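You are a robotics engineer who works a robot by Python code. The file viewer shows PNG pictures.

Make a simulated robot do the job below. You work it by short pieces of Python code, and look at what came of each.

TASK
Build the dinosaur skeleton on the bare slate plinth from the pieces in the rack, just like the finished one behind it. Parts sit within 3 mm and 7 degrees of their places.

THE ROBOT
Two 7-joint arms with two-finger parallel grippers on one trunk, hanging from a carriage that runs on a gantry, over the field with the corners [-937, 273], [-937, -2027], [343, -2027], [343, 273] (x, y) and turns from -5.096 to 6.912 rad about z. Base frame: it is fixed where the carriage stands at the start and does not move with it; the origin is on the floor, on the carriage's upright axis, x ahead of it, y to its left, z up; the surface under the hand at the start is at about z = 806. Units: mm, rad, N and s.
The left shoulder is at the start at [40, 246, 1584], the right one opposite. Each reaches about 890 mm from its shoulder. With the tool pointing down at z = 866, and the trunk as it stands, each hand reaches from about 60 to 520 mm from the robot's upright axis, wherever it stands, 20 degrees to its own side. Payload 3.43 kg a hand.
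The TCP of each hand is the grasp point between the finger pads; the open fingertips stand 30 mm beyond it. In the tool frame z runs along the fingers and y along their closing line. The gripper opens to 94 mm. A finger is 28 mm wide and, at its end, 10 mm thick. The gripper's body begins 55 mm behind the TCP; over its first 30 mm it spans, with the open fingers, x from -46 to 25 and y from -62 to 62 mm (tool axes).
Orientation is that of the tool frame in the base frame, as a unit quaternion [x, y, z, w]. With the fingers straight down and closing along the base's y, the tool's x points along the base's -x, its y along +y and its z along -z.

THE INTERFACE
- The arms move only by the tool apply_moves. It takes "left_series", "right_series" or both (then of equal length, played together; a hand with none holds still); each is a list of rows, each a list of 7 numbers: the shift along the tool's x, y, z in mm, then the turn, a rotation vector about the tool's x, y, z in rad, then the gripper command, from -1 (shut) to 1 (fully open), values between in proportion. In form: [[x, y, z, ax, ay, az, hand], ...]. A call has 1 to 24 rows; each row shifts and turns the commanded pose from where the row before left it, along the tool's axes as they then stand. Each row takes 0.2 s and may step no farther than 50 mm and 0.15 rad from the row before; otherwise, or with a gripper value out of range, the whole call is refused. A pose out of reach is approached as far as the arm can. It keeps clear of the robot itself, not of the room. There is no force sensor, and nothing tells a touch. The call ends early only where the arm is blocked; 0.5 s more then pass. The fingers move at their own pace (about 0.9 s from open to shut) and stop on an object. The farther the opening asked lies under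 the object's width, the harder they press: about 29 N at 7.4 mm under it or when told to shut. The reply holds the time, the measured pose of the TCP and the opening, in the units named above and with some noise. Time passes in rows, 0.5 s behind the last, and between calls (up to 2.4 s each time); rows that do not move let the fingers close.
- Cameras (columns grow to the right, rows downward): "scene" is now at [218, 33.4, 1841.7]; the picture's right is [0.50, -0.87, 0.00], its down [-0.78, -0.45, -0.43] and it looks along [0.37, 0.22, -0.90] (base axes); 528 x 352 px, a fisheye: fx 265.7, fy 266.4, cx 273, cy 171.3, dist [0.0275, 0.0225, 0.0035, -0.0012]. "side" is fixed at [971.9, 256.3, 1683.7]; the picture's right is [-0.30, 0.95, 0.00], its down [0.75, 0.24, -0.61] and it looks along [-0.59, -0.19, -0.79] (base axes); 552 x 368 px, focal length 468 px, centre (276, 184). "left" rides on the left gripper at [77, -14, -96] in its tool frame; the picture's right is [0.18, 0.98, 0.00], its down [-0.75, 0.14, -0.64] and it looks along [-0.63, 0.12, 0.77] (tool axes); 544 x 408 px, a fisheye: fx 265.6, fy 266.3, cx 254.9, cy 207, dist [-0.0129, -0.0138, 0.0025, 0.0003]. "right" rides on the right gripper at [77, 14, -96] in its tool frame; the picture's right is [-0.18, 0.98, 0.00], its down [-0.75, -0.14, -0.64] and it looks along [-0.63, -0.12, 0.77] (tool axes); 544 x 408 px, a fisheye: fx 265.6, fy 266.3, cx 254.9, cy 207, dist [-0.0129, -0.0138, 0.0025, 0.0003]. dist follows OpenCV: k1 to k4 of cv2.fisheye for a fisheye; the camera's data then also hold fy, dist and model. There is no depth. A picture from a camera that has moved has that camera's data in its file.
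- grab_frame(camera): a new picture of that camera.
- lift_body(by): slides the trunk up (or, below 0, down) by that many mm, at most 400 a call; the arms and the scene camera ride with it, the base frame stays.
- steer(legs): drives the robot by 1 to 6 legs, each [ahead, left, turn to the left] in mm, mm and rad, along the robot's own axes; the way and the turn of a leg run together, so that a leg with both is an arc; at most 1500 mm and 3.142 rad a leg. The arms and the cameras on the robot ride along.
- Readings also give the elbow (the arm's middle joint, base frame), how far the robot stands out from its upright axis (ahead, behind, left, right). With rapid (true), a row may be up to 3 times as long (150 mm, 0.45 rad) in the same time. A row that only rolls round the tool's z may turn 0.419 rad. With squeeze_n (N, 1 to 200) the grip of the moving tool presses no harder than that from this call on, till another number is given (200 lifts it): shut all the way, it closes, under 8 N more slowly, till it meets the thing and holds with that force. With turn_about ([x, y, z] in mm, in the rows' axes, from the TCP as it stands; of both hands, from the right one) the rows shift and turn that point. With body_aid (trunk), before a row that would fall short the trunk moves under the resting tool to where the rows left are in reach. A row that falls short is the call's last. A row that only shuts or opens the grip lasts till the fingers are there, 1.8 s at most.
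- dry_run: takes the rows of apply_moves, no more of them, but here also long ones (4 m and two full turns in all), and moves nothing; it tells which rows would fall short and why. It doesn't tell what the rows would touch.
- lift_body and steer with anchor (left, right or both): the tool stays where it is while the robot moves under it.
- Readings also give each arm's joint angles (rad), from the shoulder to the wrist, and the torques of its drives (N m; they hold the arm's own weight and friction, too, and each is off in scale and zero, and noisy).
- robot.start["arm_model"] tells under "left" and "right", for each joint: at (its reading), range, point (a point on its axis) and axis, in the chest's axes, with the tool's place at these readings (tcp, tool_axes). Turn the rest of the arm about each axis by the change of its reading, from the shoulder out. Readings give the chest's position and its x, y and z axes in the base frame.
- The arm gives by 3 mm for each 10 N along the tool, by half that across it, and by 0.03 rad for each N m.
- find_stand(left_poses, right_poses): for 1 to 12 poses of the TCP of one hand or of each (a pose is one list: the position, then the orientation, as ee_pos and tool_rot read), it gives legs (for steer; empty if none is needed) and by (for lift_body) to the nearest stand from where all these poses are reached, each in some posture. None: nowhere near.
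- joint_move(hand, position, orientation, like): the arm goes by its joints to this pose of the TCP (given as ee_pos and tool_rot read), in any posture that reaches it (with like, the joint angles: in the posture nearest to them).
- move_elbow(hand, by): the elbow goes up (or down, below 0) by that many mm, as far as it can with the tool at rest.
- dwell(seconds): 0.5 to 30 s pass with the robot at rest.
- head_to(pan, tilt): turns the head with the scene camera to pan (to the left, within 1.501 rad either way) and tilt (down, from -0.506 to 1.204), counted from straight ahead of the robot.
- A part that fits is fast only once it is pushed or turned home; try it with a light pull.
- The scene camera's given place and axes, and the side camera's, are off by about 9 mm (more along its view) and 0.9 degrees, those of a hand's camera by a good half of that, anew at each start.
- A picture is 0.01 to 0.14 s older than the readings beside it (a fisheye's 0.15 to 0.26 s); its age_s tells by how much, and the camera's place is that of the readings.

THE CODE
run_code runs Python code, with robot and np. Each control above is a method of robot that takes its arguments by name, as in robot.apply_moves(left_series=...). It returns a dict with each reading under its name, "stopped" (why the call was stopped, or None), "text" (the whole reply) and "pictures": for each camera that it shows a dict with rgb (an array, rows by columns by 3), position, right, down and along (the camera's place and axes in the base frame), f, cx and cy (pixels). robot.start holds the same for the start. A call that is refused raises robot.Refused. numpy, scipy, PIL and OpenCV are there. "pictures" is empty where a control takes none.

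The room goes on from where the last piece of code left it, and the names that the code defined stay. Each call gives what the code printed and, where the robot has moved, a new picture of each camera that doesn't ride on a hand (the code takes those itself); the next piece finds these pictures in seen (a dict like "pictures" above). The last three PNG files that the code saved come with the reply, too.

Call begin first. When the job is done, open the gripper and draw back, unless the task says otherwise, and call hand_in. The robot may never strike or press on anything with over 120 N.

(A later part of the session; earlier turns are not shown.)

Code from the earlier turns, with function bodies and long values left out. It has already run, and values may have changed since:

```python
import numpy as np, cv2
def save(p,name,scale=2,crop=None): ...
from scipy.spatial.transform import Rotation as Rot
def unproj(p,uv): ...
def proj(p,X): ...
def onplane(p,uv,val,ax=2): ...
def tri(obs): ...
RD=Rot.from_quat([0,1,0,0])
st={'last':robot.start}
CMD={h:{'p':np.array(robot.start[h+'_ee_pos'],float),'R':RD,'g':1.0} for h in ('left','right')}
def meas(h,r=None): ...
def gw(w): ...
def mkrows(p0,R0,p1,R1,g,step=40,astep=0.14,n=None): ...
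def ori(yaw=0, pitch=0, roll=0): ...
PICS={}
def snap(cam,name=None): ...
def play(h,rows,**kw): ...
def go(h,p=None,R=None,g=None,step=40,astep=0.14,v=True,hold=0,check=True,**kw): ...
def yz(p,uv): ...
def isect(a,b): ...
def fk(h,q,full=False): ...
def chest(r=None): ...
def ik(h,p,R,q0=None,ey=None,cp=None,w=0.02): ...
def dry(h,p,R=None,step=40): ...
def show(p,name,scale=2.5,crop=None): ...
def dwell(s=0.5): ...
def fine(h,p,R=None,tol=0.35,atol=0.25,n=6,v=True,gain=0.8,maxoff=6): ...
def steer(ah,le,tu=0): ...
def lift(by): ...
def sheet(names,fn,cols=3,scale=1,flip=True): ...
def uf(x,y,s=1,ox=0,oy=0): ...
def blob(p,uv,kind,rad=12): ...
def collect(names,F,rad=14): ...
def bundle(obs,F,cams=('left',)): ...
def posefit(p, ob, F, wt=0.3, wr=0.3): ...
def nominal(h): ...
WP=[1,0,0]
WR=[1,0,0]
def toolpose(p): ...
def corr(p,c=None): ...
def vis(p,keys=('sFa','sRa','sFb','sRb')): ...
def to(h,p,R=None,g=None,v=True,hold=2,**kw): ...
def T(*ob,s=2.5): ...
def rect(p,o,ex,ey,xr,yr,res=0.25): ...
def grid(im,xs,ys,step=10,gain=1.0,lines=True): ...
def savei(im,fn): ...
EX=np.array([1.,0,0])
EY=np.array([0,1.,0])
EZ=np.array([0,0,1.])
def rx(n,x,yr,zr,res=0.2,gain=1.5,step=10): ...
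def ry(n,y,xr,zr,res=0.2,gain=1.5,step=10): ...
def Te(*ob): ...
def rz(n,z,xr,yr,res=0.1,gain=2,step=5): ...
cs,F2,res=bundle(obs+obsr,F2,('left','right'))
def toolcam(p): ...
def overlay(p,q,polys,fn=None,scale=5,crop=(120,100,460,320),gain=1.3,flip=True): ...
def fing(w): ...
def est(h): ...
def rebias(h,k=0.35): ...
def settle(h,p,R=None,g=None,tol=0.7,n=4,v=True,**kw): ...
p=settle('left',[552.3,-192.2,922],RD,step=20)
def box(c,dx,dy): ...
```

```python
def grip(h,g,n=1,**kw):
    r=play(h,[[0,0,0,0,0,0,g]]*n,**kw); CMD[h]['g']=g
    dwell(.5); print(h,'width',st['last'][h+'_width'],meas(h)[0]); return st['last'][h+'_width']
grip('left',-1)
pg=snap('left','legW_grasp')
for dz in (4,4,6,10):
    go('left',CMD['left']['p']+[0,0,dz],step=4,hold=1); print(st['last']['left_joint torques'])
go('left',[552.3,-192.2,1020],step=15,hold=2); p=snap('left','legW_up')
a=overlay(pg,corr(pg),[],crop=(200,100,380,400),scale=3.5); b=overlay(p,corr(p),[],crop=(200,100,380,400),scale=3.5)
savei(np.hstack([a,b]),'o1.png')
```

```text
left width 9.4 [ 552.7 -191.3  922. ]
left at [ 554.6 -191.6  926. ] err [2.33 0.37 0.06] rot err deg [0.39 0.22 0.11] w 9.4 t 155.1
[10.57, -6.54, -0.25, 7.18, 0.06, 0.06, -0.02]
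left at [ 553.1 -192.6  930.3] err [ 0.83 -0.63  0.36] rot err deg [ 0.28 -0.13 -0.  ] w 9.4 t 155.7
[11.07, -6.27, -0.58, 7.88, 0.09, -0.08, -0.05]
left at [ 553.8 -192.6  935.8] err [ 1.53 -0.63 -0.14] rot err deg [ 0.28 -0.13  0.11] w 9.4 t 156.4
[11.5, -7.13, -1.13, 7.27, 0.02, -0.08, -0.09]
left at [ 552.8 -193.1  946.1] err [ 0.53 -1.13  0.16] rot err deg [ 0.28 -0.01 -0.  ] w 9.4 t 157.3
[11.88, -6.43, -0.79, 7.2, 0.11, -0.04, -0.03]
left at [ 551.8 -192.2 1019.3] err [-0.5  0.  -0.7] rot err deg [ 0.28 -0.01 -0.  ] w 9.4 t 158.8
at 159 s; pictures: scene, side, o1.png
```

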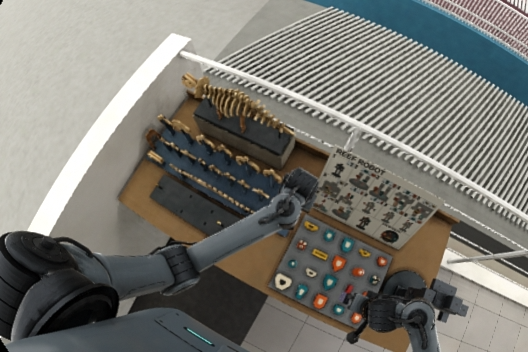

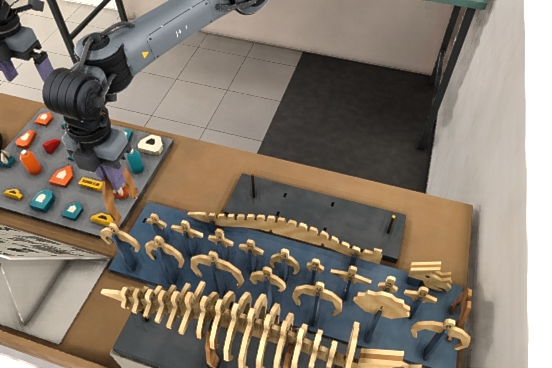

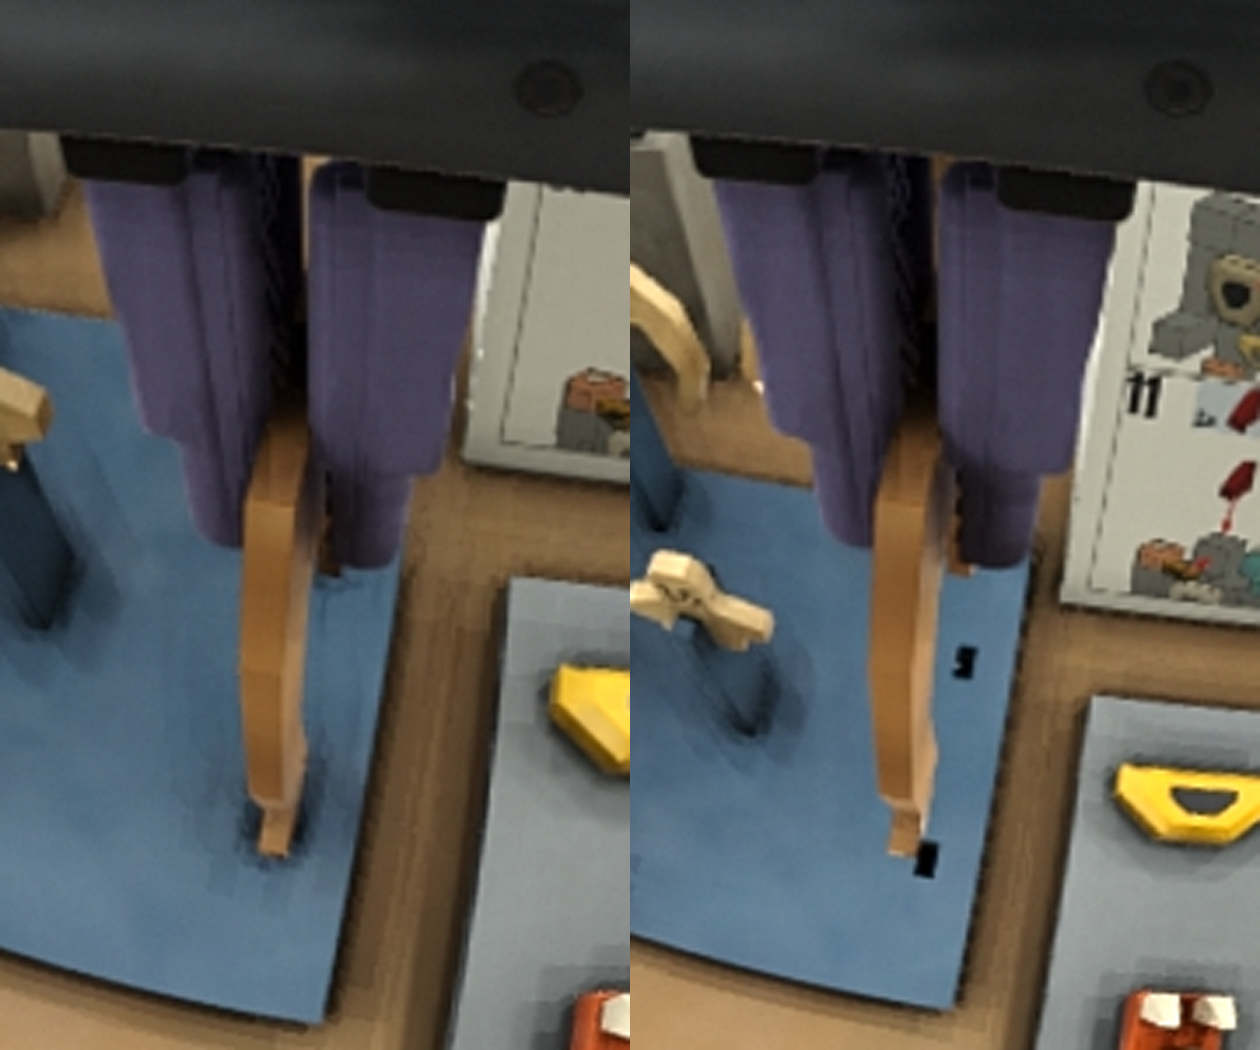

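```python
to('left',[420,-150,1045],RD,step=25)
to('left',[420,-50,1045],RD,step=25)
steer(-20,200)
to('left',[391,198,1000],RD,step=25); rebias('left')
print(st['last']['text'])
q,e,el=ik('right',[360,-60,930],ori(75,45),q0=[0,0.2,-0.7,1.5,0,-1,0],ey=-330); print(q,e,el)
print(dry('right',[360,-60,960],ori(75,45)))
```

```text
left at [ 419.6 -151.1 1044.5] err [-0.4 -1.1 -0.5] rot err deg [0.23 0.   0.  ] w 9.4 t 160.6
left at [ 420.2  -49.6 1043.6] err [ 0.2  0.4 -1.4] rot err deg [ 0.23 -0.11  0.  ] w 9.4 t 162.1
chest [ 119.6  -43.6 1583.4] [1. 0. 0.] [118.1, -42.8, -0.001]
left at [393.3 196.6 998.4] err [ 2.3 -1.4 -1.6] rot err deg [ 0.23  0.   -0.11] w 9.4 t 166.3
t: 166.3
left_ee_pos: [393.3, 196.6, 998.4]
left_tool_rot: [0.001, 1.0, 0.002, 0.0]
left_width: 9.4
left_joint angles: [-0.443, -0.007, -0.091, 1.892, 0.401, -1.442, -0.318]
left_joint torques: [3.11, -1.03, 0.57, 7.96, 0.07, -0.04, -0.02]
left_elbow: [43.2, 196.8, 1264.7]
right_ee_pos: [339.3, -296.9, 1031.8]
right_tool_rot: [0.001, 1.0, 0.0, 0.002]
right_width: 93.8
right_joint angles: [-0.185, 0.77, -0.501, 2.014, -1.3, -1.011, 2.002]
right_joint torques: [6.49, 7.48, 4.34, 8.76, -0.03, -0.14, 0.02]
right_elbow: [136.2, -515.6, 1328.1]
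left joints allow a turn about the tool's z of: [5.061, -1.745]
trunk travel left (down, up): [-736.0, 45.0]
robot x, y, heading: [118.1, -42.8, -0.001]
stands out: [321.0, 140.0, 304.0, 555.0]
chest position: [119.6, -43.6, 1583.4]
chest axes: [[1.0, -0.0034, 0.0], [0.0034, 1.0, 0.0], [0.0, 0.0, 1.0]]
head pan, tilt: [0.499, 1.199]
[-0.27  0.3  -0.54  1.46 -0.6  -0.33 -0.25] 2.0029003058868057e-05 [  98.46 -373.62 1259.43]
every row is in reach
at 166 s; pictures: scene, side
```

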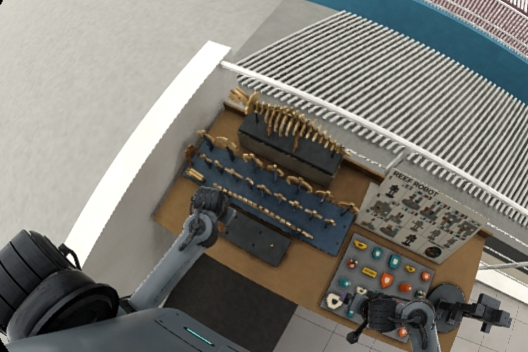

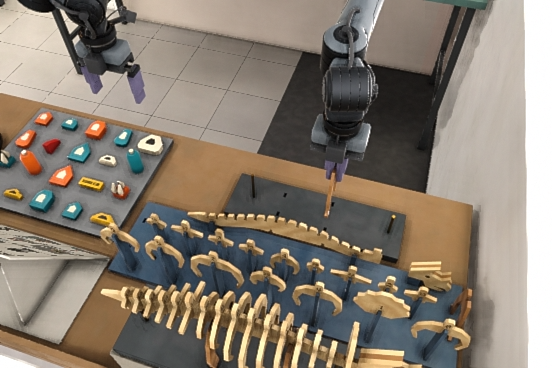

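```python
to('right',[360,-60,980],ori(75,45))
to('right',[355,70,965],ori(78,45)); dwell(); rebias('right')
p=snap('right','i0'); show(p,'o1.png',2.5)
e,Re,pl=est('left'); print(e)
savei(ry('i0',195,(330,455),(1060,800)),'o2.png')
print(st['last']['text'])
```

```text
right at [361.1 -64.3 981.4] err [ 1.1 -4.3  1.4] rot err deg [ 0.06 -0.46 -0.05] w 93.8 t 169.2
right at [356.7  67.7 965.2] err [ 1.7 -2.3  0.2] rot err deg [ 0.25 -0.05  0.39] w 93.8 t 170.9
[392.12 195.88 998.48]
t: 171.4
left_ee_pos: [393.1, 196.1, 998.5]
left_tool_rot: [0.001, 1.0, 0.002, 0.0]
left_width: 9.4
left_joint angles: [-0.443, -0.009, -0.091, 1.89, 0.401, -1.44, -0.318]
left_joint torques: [2.44, -0.31, 0.36, 8.24, -0.01, -0.04, -0.02]
left_elbow: [43.2, 196.8, 1264.7]
right_ee_pos: [356.6, 67.7, 965.1]
right_tool_rot: [-0.583, 0.715, 0.243, 0.298]
right_width: 93.8
right_joint angles: [0.079, 0.298, -1.164, 1.464, -0.293, -0.394, 0.117]
right_joint torques: [7.89, -4.61, 2.11, 11.58, 0.17, 0.63, 0.05]
right_elbow: [196.4, -362.0, 1252.5]
trunk travel left (down, up): [-736.0, 45.0]
robot x, y, heading: [118.1, -42.8, -0.001]
stands out: [321.0, 140.0, 304.0, 397.0]
chest position: [119.6, -43.6, 1583.9]
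chest axes: [[1.0, -0.0034, 0.0], [0.0034, 1.0, 0.0], [0.0, 0.0, 1.0]]
head pan, tilt: [0.499, 1.199]
at 171 s; pictures: scene, side, o1.png, o2.png
```

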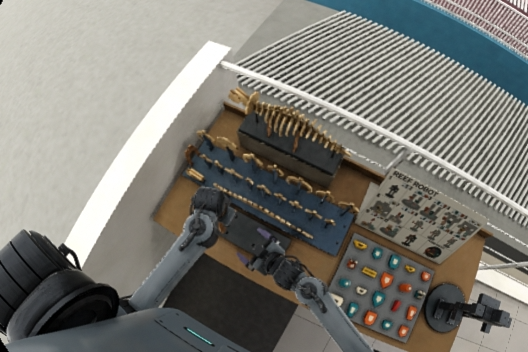

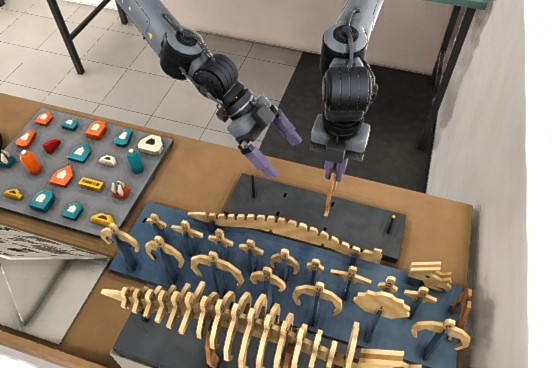

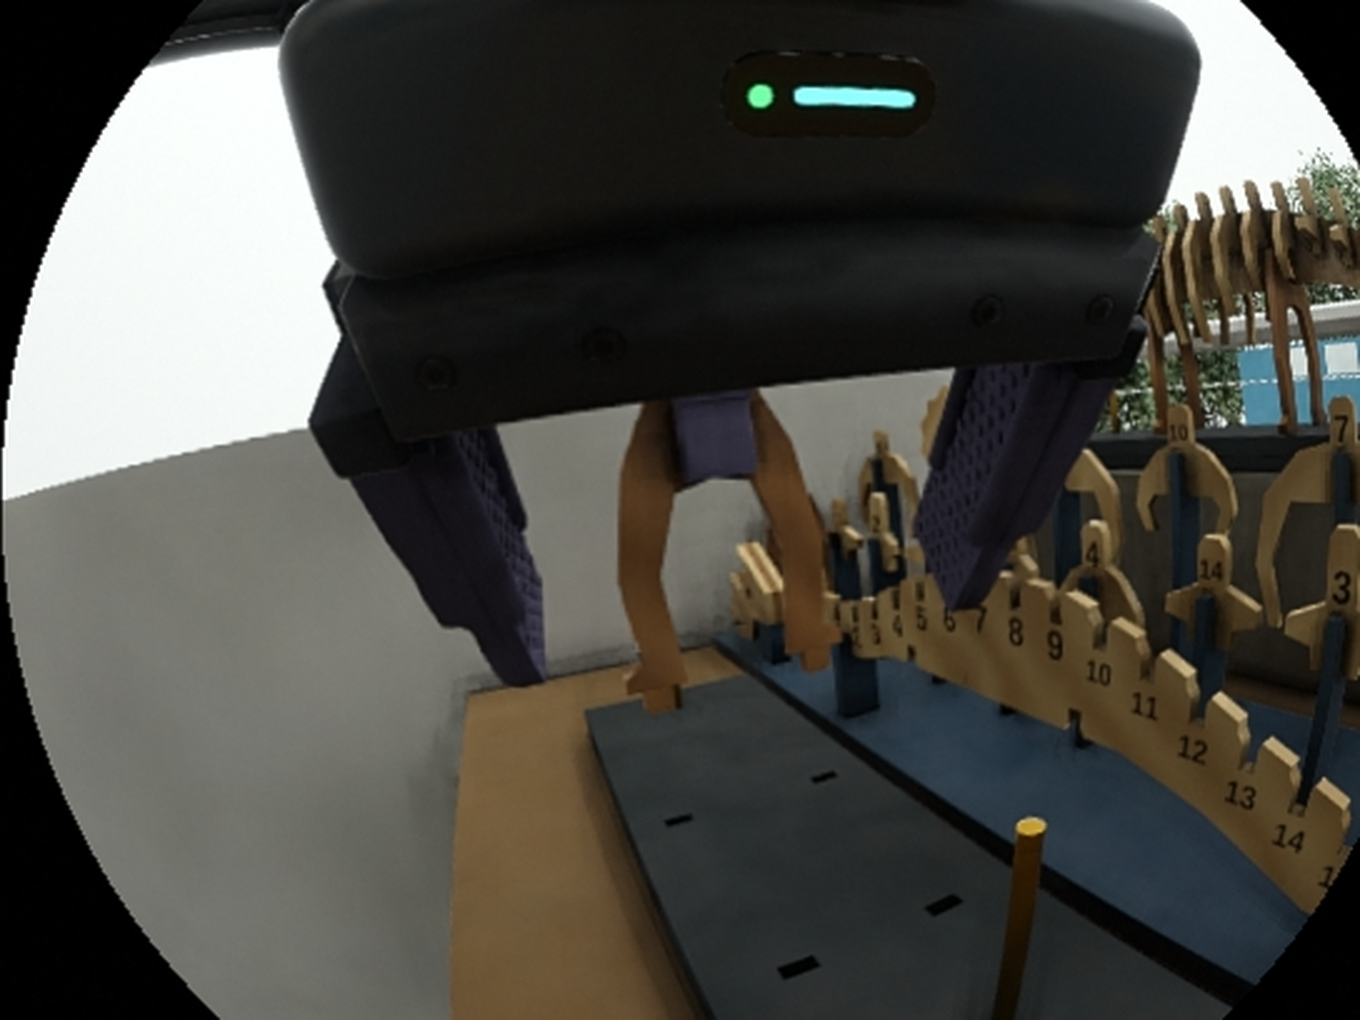

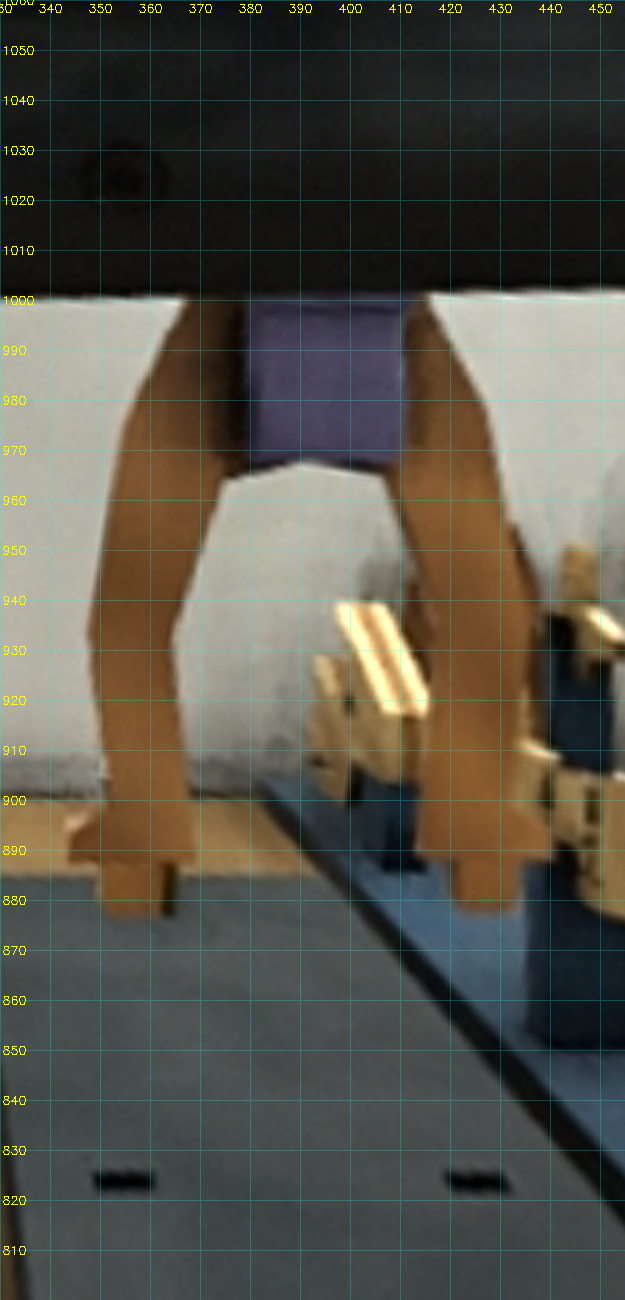

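```python
PA=-0.5  # plinth yaw, deg
cW=(F2['sFa']+F2['sFb'])/2; cN=(F2['sRa']+F2['sRb'])/2; print(cW,cN,np.degrees(np.arctan2(cW[0]-cN[0],cW[1]-cN[1])),np.degrees(np.arctan2(*(F2['pF']-F2['pR'])[:2])))
to('right',[355,90,945],ori(78,40)); dwell(); rebias('right')
pl=settle('left',[cW[0],cW[1],955],ori(PA),step=15)
pr=snap('right')
def fitpose(p,F=None,rad=10,v=True):
    F=F or F2; q=corr(p); ob=[]
    for k,X in F.items():
        uv=proj(q,X)[0]; b=blob(q,uv,'dark' if k[0]=='s' else 'y',rad if k[0]=='y' or k[0]=='p' else 14)
        if b is not None and np.linalg.norm(b-uv)<3.5: ob.append((k,b))
    q2,t,r,e=posefit(p,ob,F,0.25,0.25)
    if v: print([k for k,_ in ob],t,r,round(e,2))
    return q2,t,r
ql,_,_=fitpose(pl); qr,_,_=fitpose(pr)
slots=[box(F2[k],6.3,3.3) for k in ('sFa','sFb','sRa','sRb')]
a=overlay(pl,ql,slots,crop=(220,220,330,380),scale=7,gain=1.6)
b=grid(*rect(qr,[0,195,0],EX,EZ,(335,447),(890,778),0.1),step=5,gain=2)
savei(np.hstack([a,b[:a.shape[0]]]),'o1.png'); show(pl,'o2.png',2)
```

```text
[391.07 198.08 821.64] [390.34  88.03 821.91] 0.38241442327050224 0.3502945814968446
right at [355.   88.5 945.3] err [ 0.  -1.5  0.3] rot err deg [ 0.07 -0.21 -0.26] w 93.8 t 172.4
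left settled 3 [390.8  197.41 954.07] err [-0.27 -0.67 -0.93] [ 0.29  0.12 -0.01] w 9.4 t 176.0
['sRa', 'sRb', 'pF', 'pR'] [-0.07 -0.23  0.  ] [0.04 0.01 0.02] 0.12
['sFa', 'sFb', 'sRa', 'sRb'] [-0.56 -0.75 -1.05] [ 0.    0.06 -0.  ] 0.1
at 176 s; pictures: scene, side, o1.png, o2.png
```

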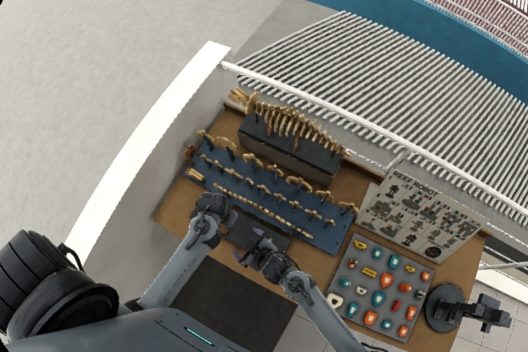

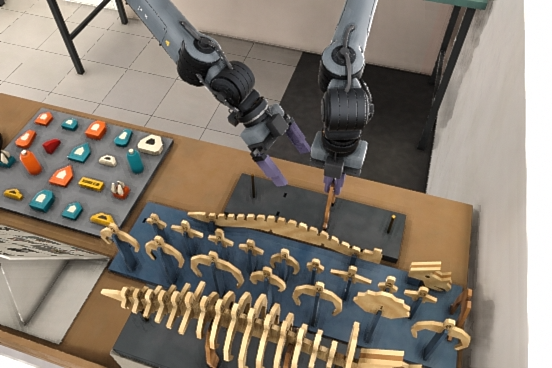

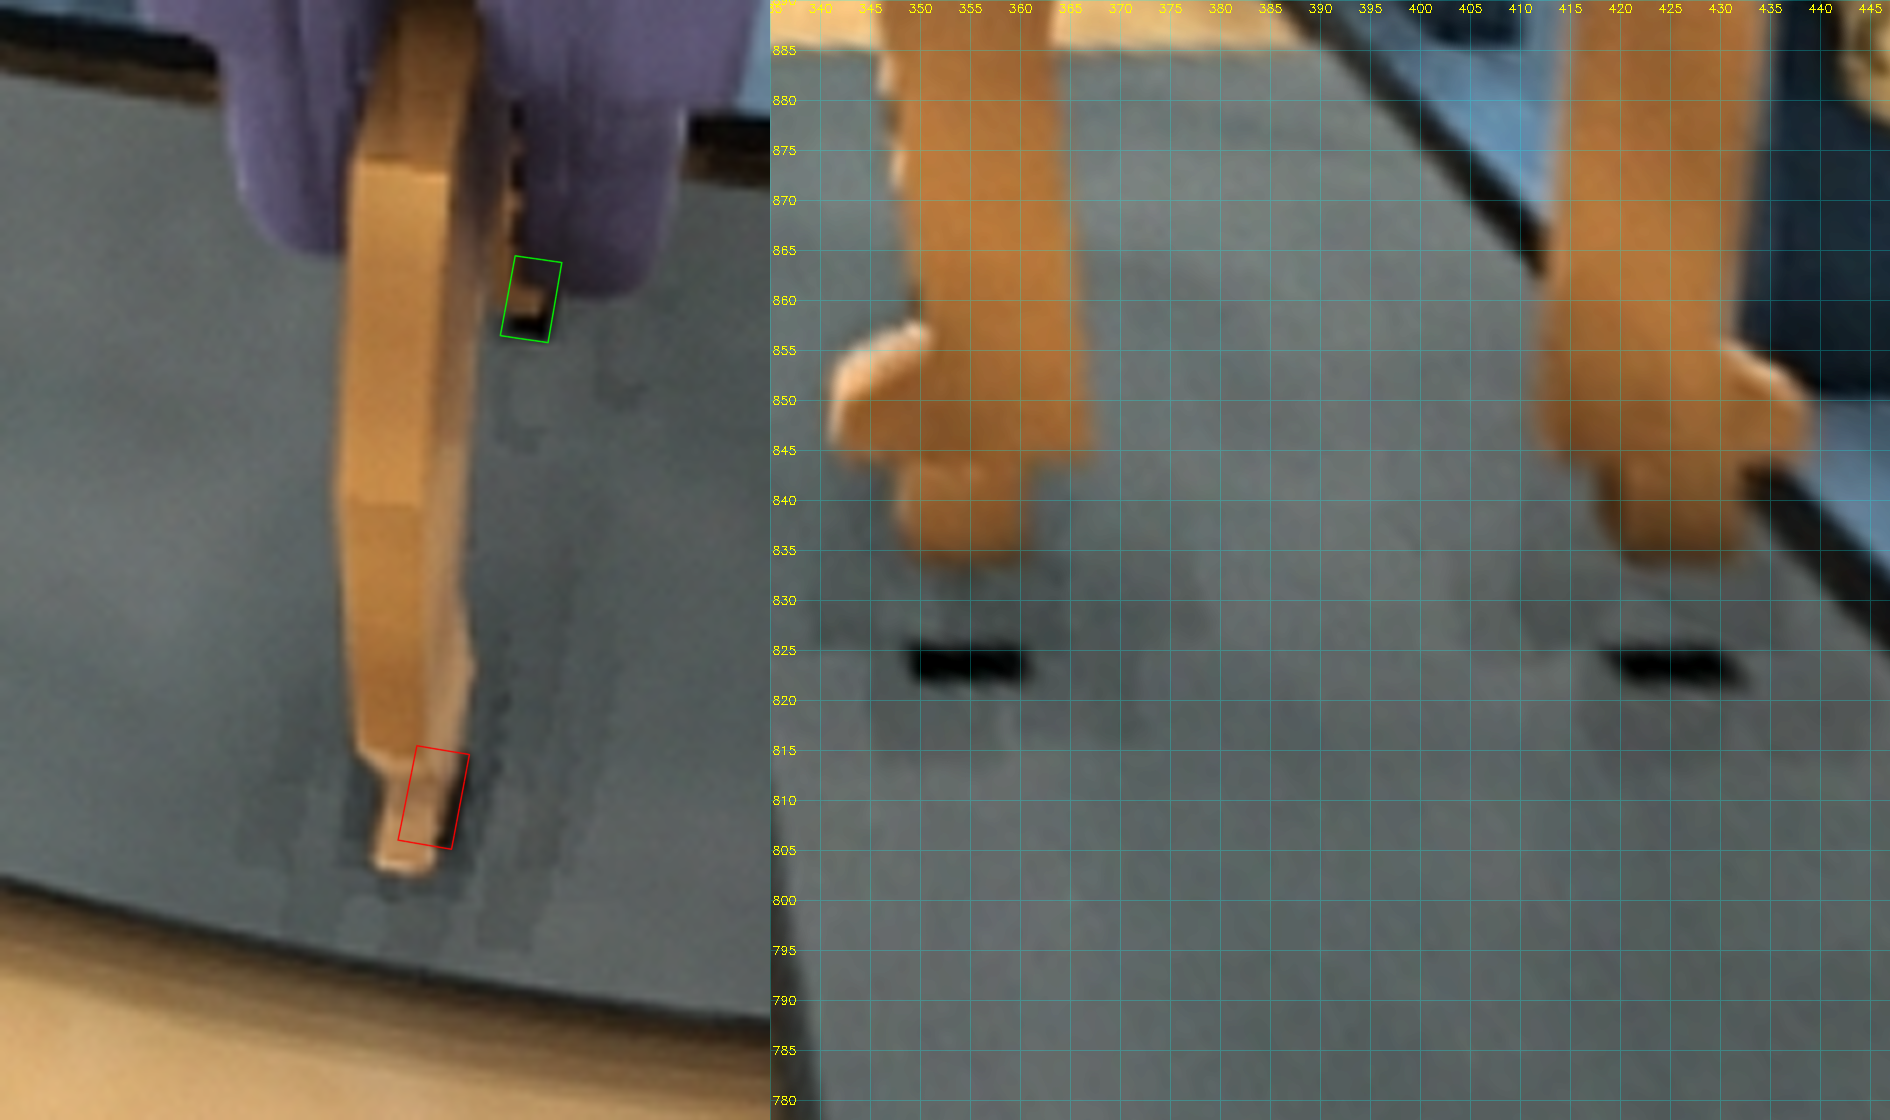

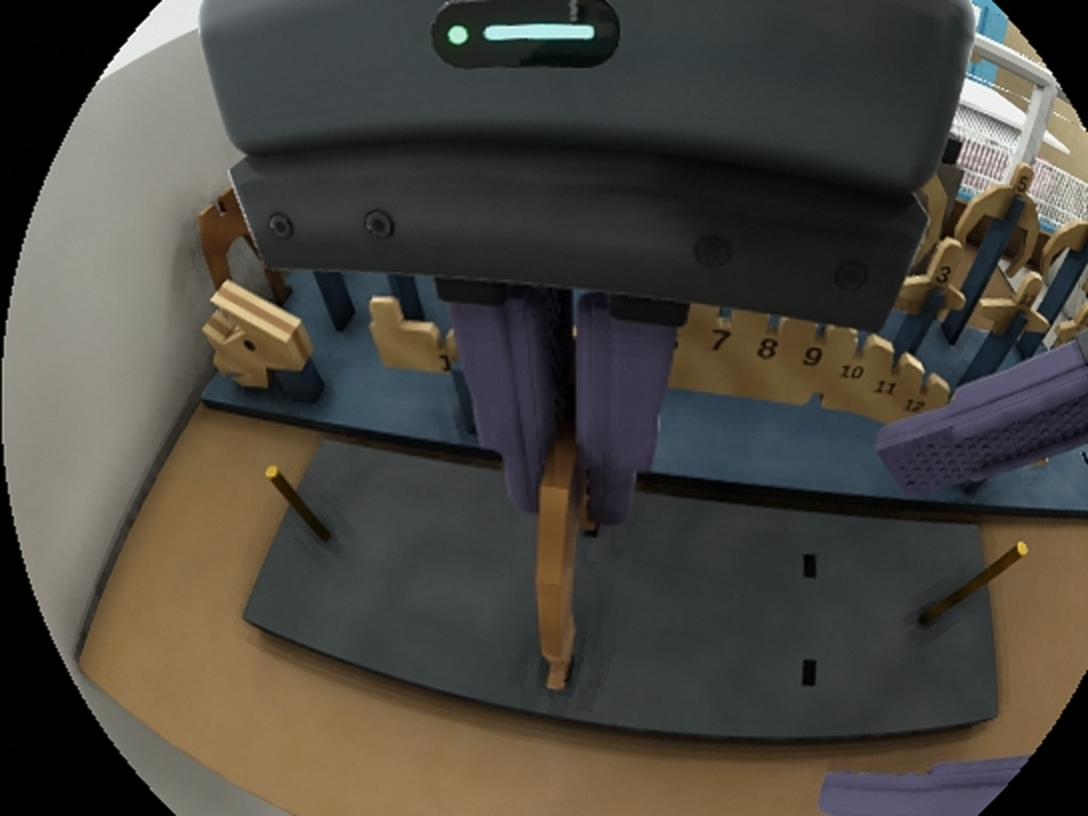

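```python
def rzq(q,z,xr,yr,res=0.1,gain=2,step=5): return grid(*rect(q,[0,0,z],EY,EX,yr,xr,res),step=step,gain=gain)
a=rzq(ql,851,(365,330),(213,183),0.05,1.6,step=2); b=rzq(ql,833.5,(440,405),(213,183),0.05,2.2,step=2); c=rzq(ql,821.7,(440,405),(213,183),0.05,2.2,step=2)
savei(np.hstack([a,b,c]),'o1.png')
```

```text
at 176 s; pictures: o1.png
```

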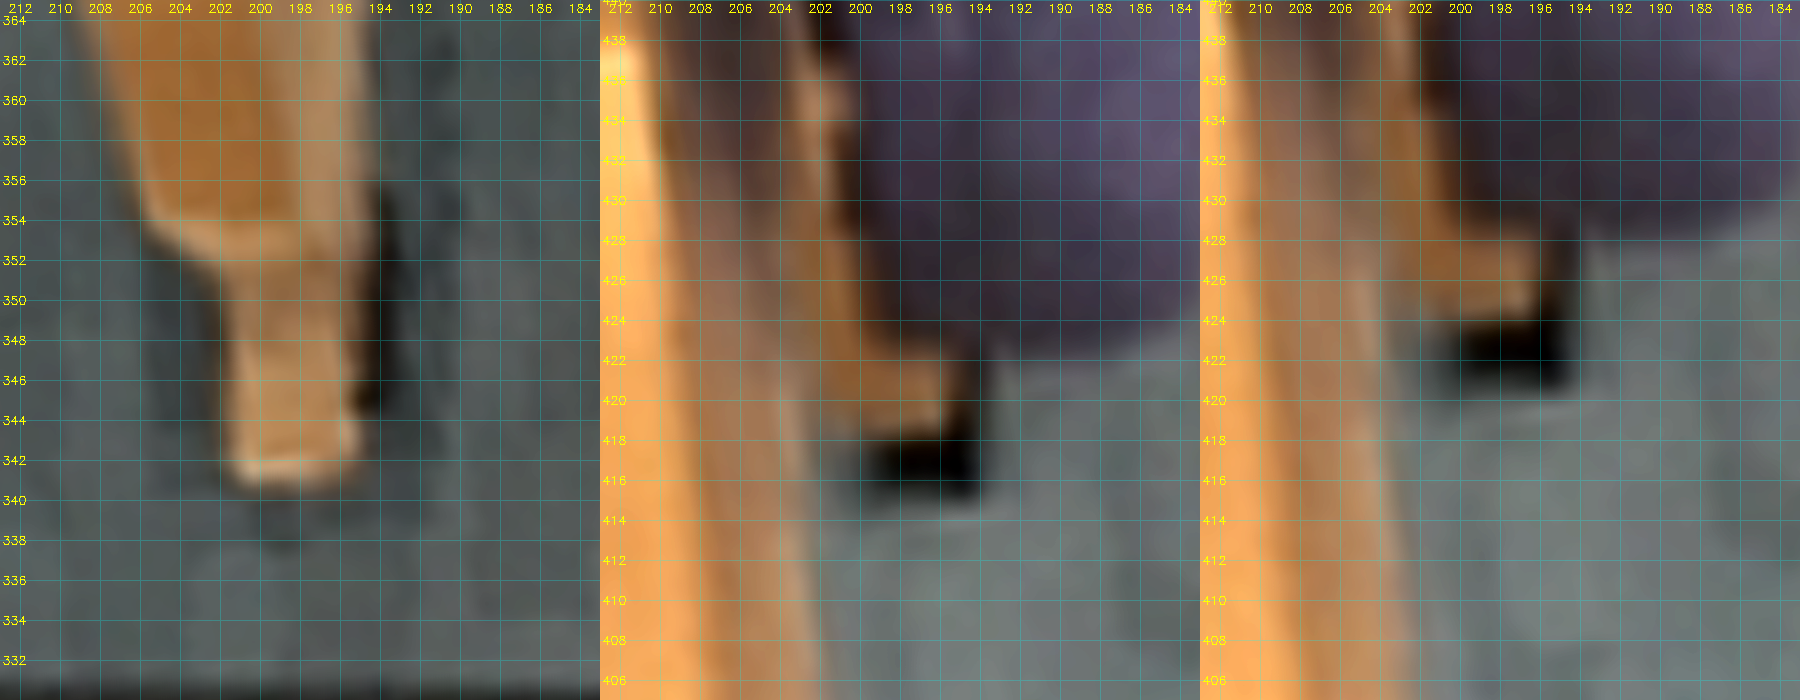

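```python
def tocam(q,X): return (np.array(X,float)-q['position'])@np.array([q['right'],q['down'],q['along']]).T
def fromcam(q,c): return np.array(c)@np.array([q['right'],q['down'],q['along']])+q['position']
tabc=tocam(ql,[[355.0,198.25,833.5],[426.3,197.9,833.5]])
def rel(h,d,hold=2,step=3,v=False): return go(h,CMD[h]['p']+np.array(d,float),step=step,hold=hold,v=v,check=False)
def tabs():
    p=snap('left'); q,_,_=fitpose(p,v=False); X=fromcam(q,tabc); print('tabs',X[0],X[1],'cmd',CMD['left']['p'],'read',p['tp']); return X
rel('left',[0,0,-9]); X=tabs()
for i in range(5):
    e=np.array([391.07,198.08])-X.mean(0)[:2]
    if abs(e[1])<0.3 and abs(e[0])<0.8: break
    rel('left',[0.7*e[0],0.7*e[1],0]); X=tabs()
```

```text
tabs [355.38 198.44 825.74] [426.67 198.08 825.68] cmd [390.98 197.84 945.68] read [390.8 196.9 946.8]
at 177 s; pictures: scene, side
```

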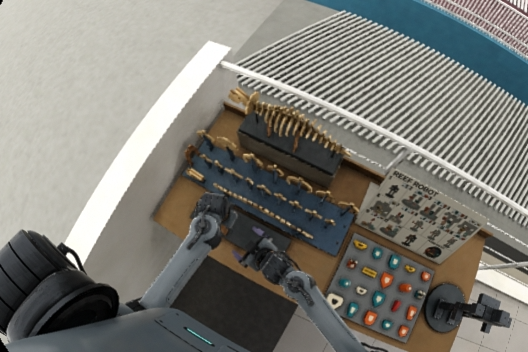

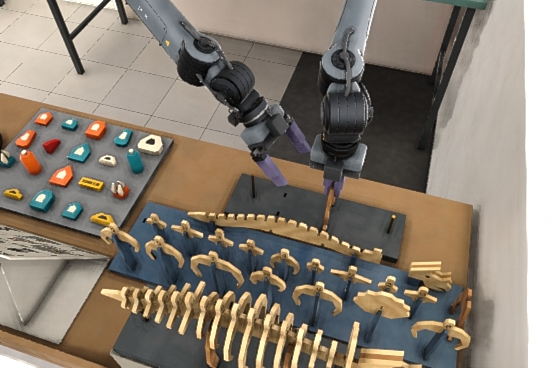

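```python
for i in range(2):
    rel('left',[0,0,-4],step=2); X=tabs()
def sideview(y,xr,zr,res=0.1,fit=True,gain=2,step=5):
    pr=snap('right'); qr=fitpose(pr,v=False)[0] if fit else corr(pr)
    return grid(*rect(qr,[0,y,0],EX,EZ,xr,zr,res),step=step,gain=gain)
savei(sideview(195,(335,447),(870,805)),'o1.png')
```

```text
tabs [355.26 198.23 821.73] [426.56 197.86 821.66] cmd [390.98 197.84 941.68] read [391.2 198.1 943.5]
tabs [355.33 198.08 817.33] [426.63 197.72 817.68] cmd [390.98 197.84 937.68] read [391.3 197.9 938.4]
at 180 s; pictures: scene, side, o1.png
```

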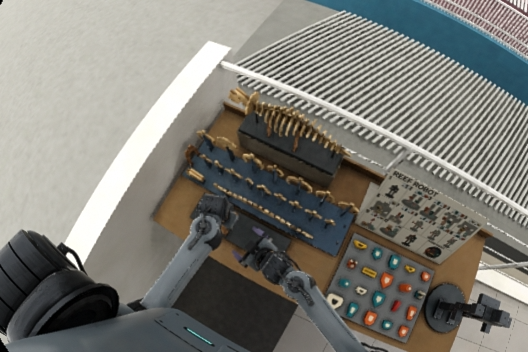

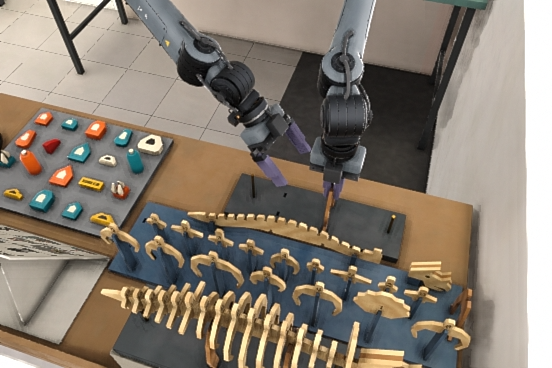

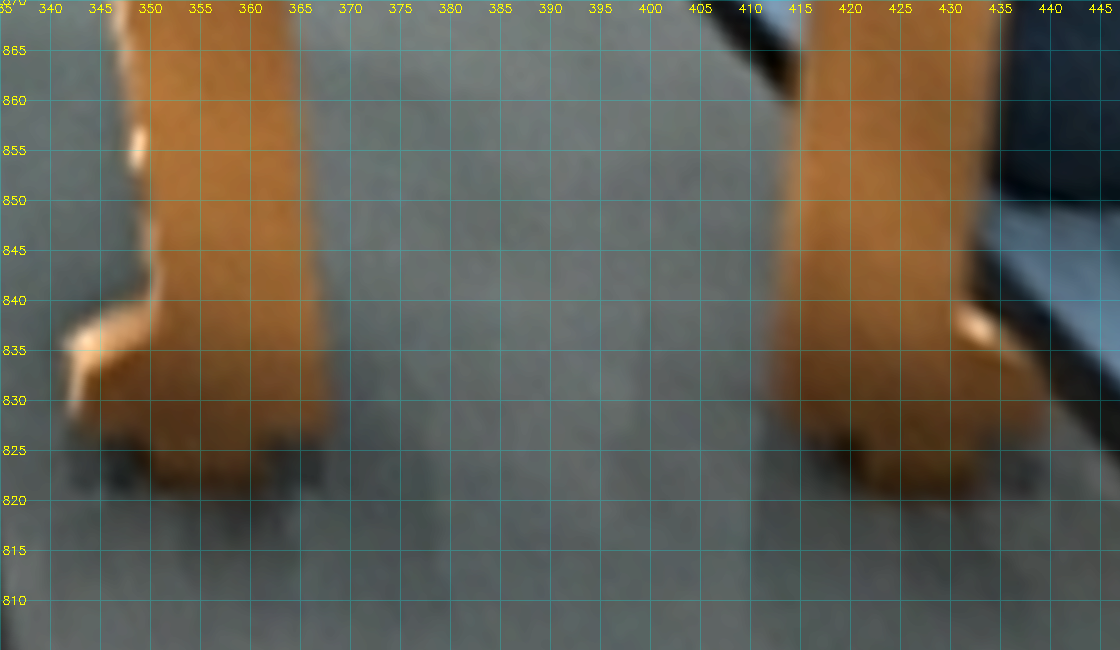

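```python
for d in (3,2,2,2,2):
    rel('left',[0,0,-d],step=2); X=tabs(); print(st['last']['left_joint torques'],st['last']['chest position'])
savei(sideview(195,(335,447),(870,805)),'o1.png')
```

```text
tabs [355.11 197.68 813.7 ] [426.41 197.38 813.75] cmd [390.98 197.84 934.68] read [390.  197.8 934.8]
[2.07, -1.61, 0.09, 7.46, -0.04, -0.36, 0.05] [118.8, -43.9, 1584.2]
tabs [355.02 198.16 812.14] [426.32 197.86 812.09] cmd [390.98 197.84 932.68] read [391.3 198.4 932.2]
[2.91, -1.32, -0.02, 7.46, -0.04, -0.12, -0.03] [118.8, -43.9, 1584.2]
tabs [355.04 198.12 811.65] [426.34 197.77 811.42] cmd [390.98 197.84 930.68] read [392.7 197.8 932.6]
[1.37, -1.7, 0.38, 6.3, -0.13, -0.14, 0.0] [118.9, -43.8, 1584.2]
tabs [355.47 198.   811.45] [426.77 197.61 811.15] cmd [390.98 197.84 928.68] read [392.3 198.6 933.2]
[1.39, -1.65, 0.05, 5.58, -0.07, 0.02, -0.07] [118.9, -43.7, 1584.2]
tabs [355.74 198.43 811.28] [427.04 198.13 811.14] cmd [390.98 197.84 926.68] read [391.3 198.4 931.7]
[0.59, -1.41, 0.53, 4.02, -0.15, 0.3, 0.05] [118.9, -43.7, 1584.3]
at 183 s; pictures: scene, side, o1.png
```

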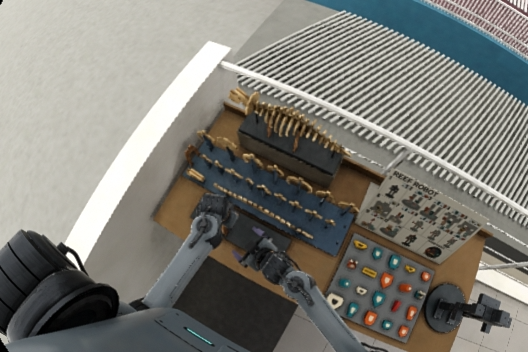

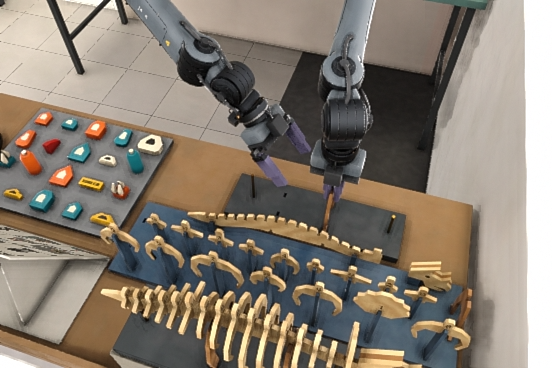

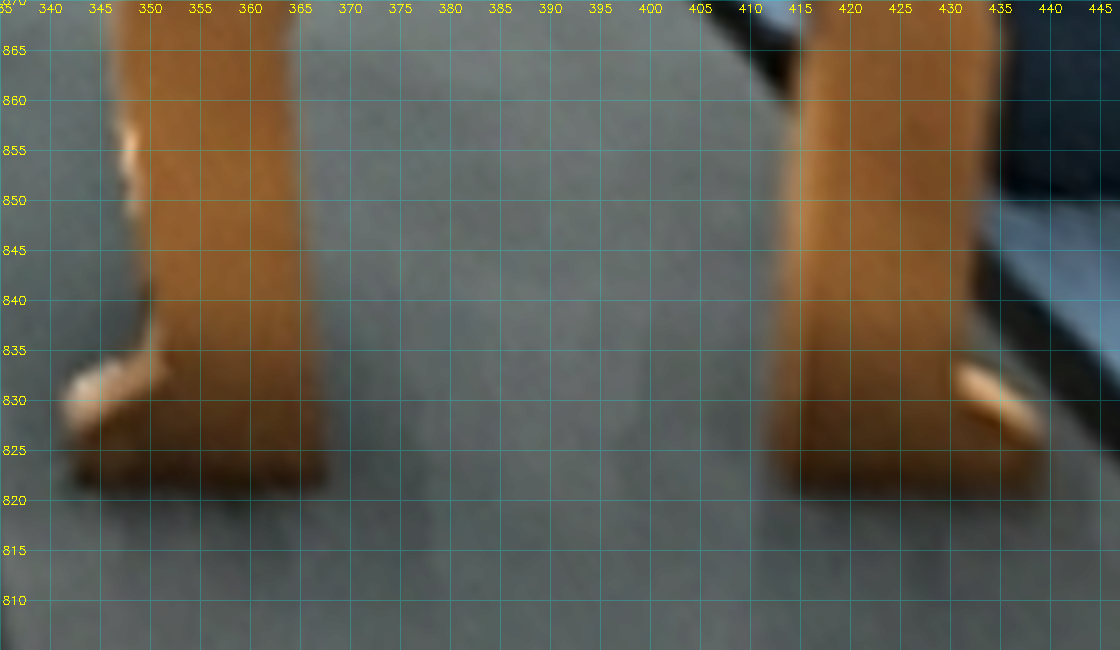

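```python
for d in (5,1.5,1.5,1.5):
    rel('left',[0,0,d],step=2); X=tabs(); print(st['last']['left_joint torques'])
savei(sideview(195,(335,447),(870,805)),'o1.png')
```

```text
tabs [356.48 198.95 811.48] [427.77 198.36 812.48] cmd [390.98 197.84 931.68] read [389.9 198.3 933.4]
[0.68, -1.88, 0.5, 6.92, 0.08, -0.58, -0.1]
tabs [356.22 198.59 812.35] [427.51 197.97 813.34] cmd [390.98 197.84 933.18] read [391.3 197.6 934.1]
[1.9, -0.79, -0.07, 7.29, 0.2, -0.58, 0.02]
tabs [355.17 198.4  813.41] [426.47 198.11 813.56] cmd [390.98 197.84 934.68] read [391.  197.6 934.3]
[2.63, -1.59, 0.05, 7.26, 0.0, -0.52, -0.08]
tabs [354.94 198.12 815.53] [426.24 197.78 815.63] cmd [390.98 197.84 936.18] read [390.  197.6 936.6]
[1.69, -0.78, -0.69, 7.19, 0.19, -0.36, 0.05]
at 187 s; pictures: scene, side, o1.png
```

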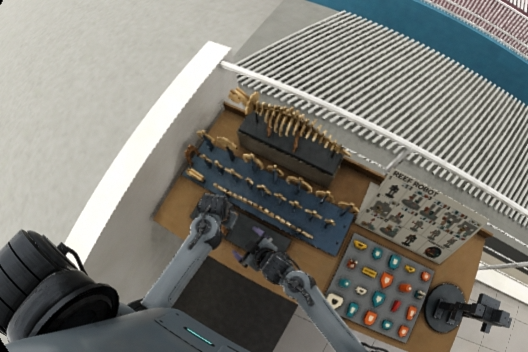

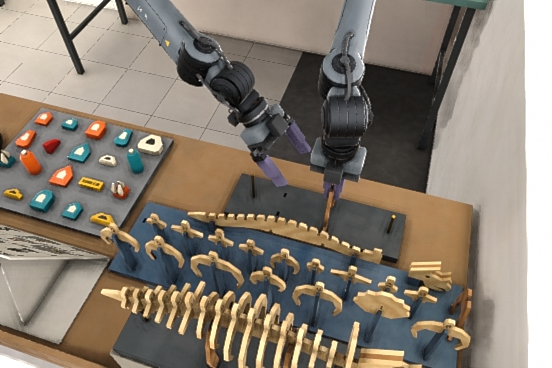

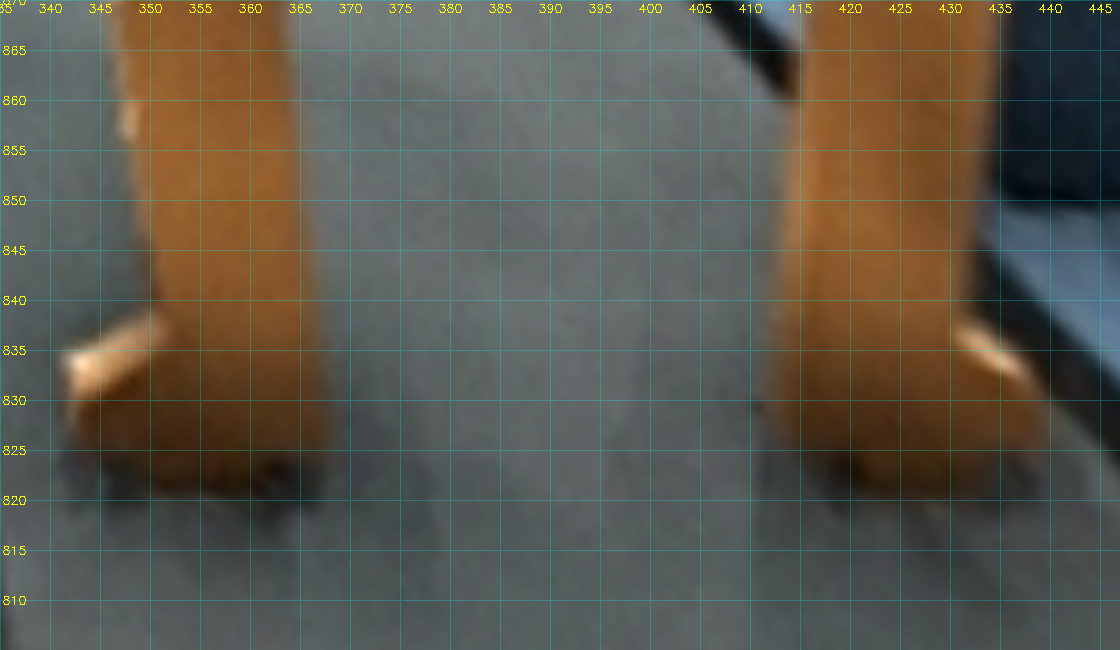

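```python
for d in (5,4,3):
    rel('left',[0,0,-d],step=2); X=tabs(); print(st['last']['left_joint torques'])
a=sideview(195,(335,447),(850,812))
rel('left',[0,0,6.5],step=2); X=tabs()
grip('left',gw(22))
rel('left',[0,0,60],step=10)
p=snap('left'); q,_,_=fitpose(p)
b=sideview(195,(335,447),(945,812))
savei(np.vstack([a,b]),'o1.png')
savei(rzq(q,934,(425,355),(215,180),0.1,1.5),'o2.png')
```

```text
tabs [354.93 197.58 811.58] [426.23 197.27 811.44] cmd [390.98 197.84 931.18] read [390.6 196.8 932. ]
[0.75, -1.32, 0.3, 6.25, 0.06, -0.27, -0.07]
tabs [355.65 198.35 811.26] [426.95 198.07 811.03] cmd [390.98 197.84 927.18] read [392.6 197.9 932.2]
[-0.38, -1.0, 0.46, 3.37, 0.04, 0.11, -0.08]
tabs [356.26 198.42 810.23] [427.56 198.09 810.28] cmd [390.98 197.84 924.18] read [391.3 198.8 930.1]
[-0.57, -1.49, 0.33, 2.32, -0.07, 0.22, -0.07]
tabs [356.28 198.12 810.37] [427.58 197.74 810.65] cmd [390.98 197.84 930.68] read [391.1 198.6 931. ]
left width 22.5 [390.4 198.4 930. ]
['sRa', 'sRb', 'pF', 'pR'] [-0.24 -0.14 -0.08] [-0.01 -0.02  0.06] 0.06
at 194 s; pictures: scene, side, o1.png, o2.png
```

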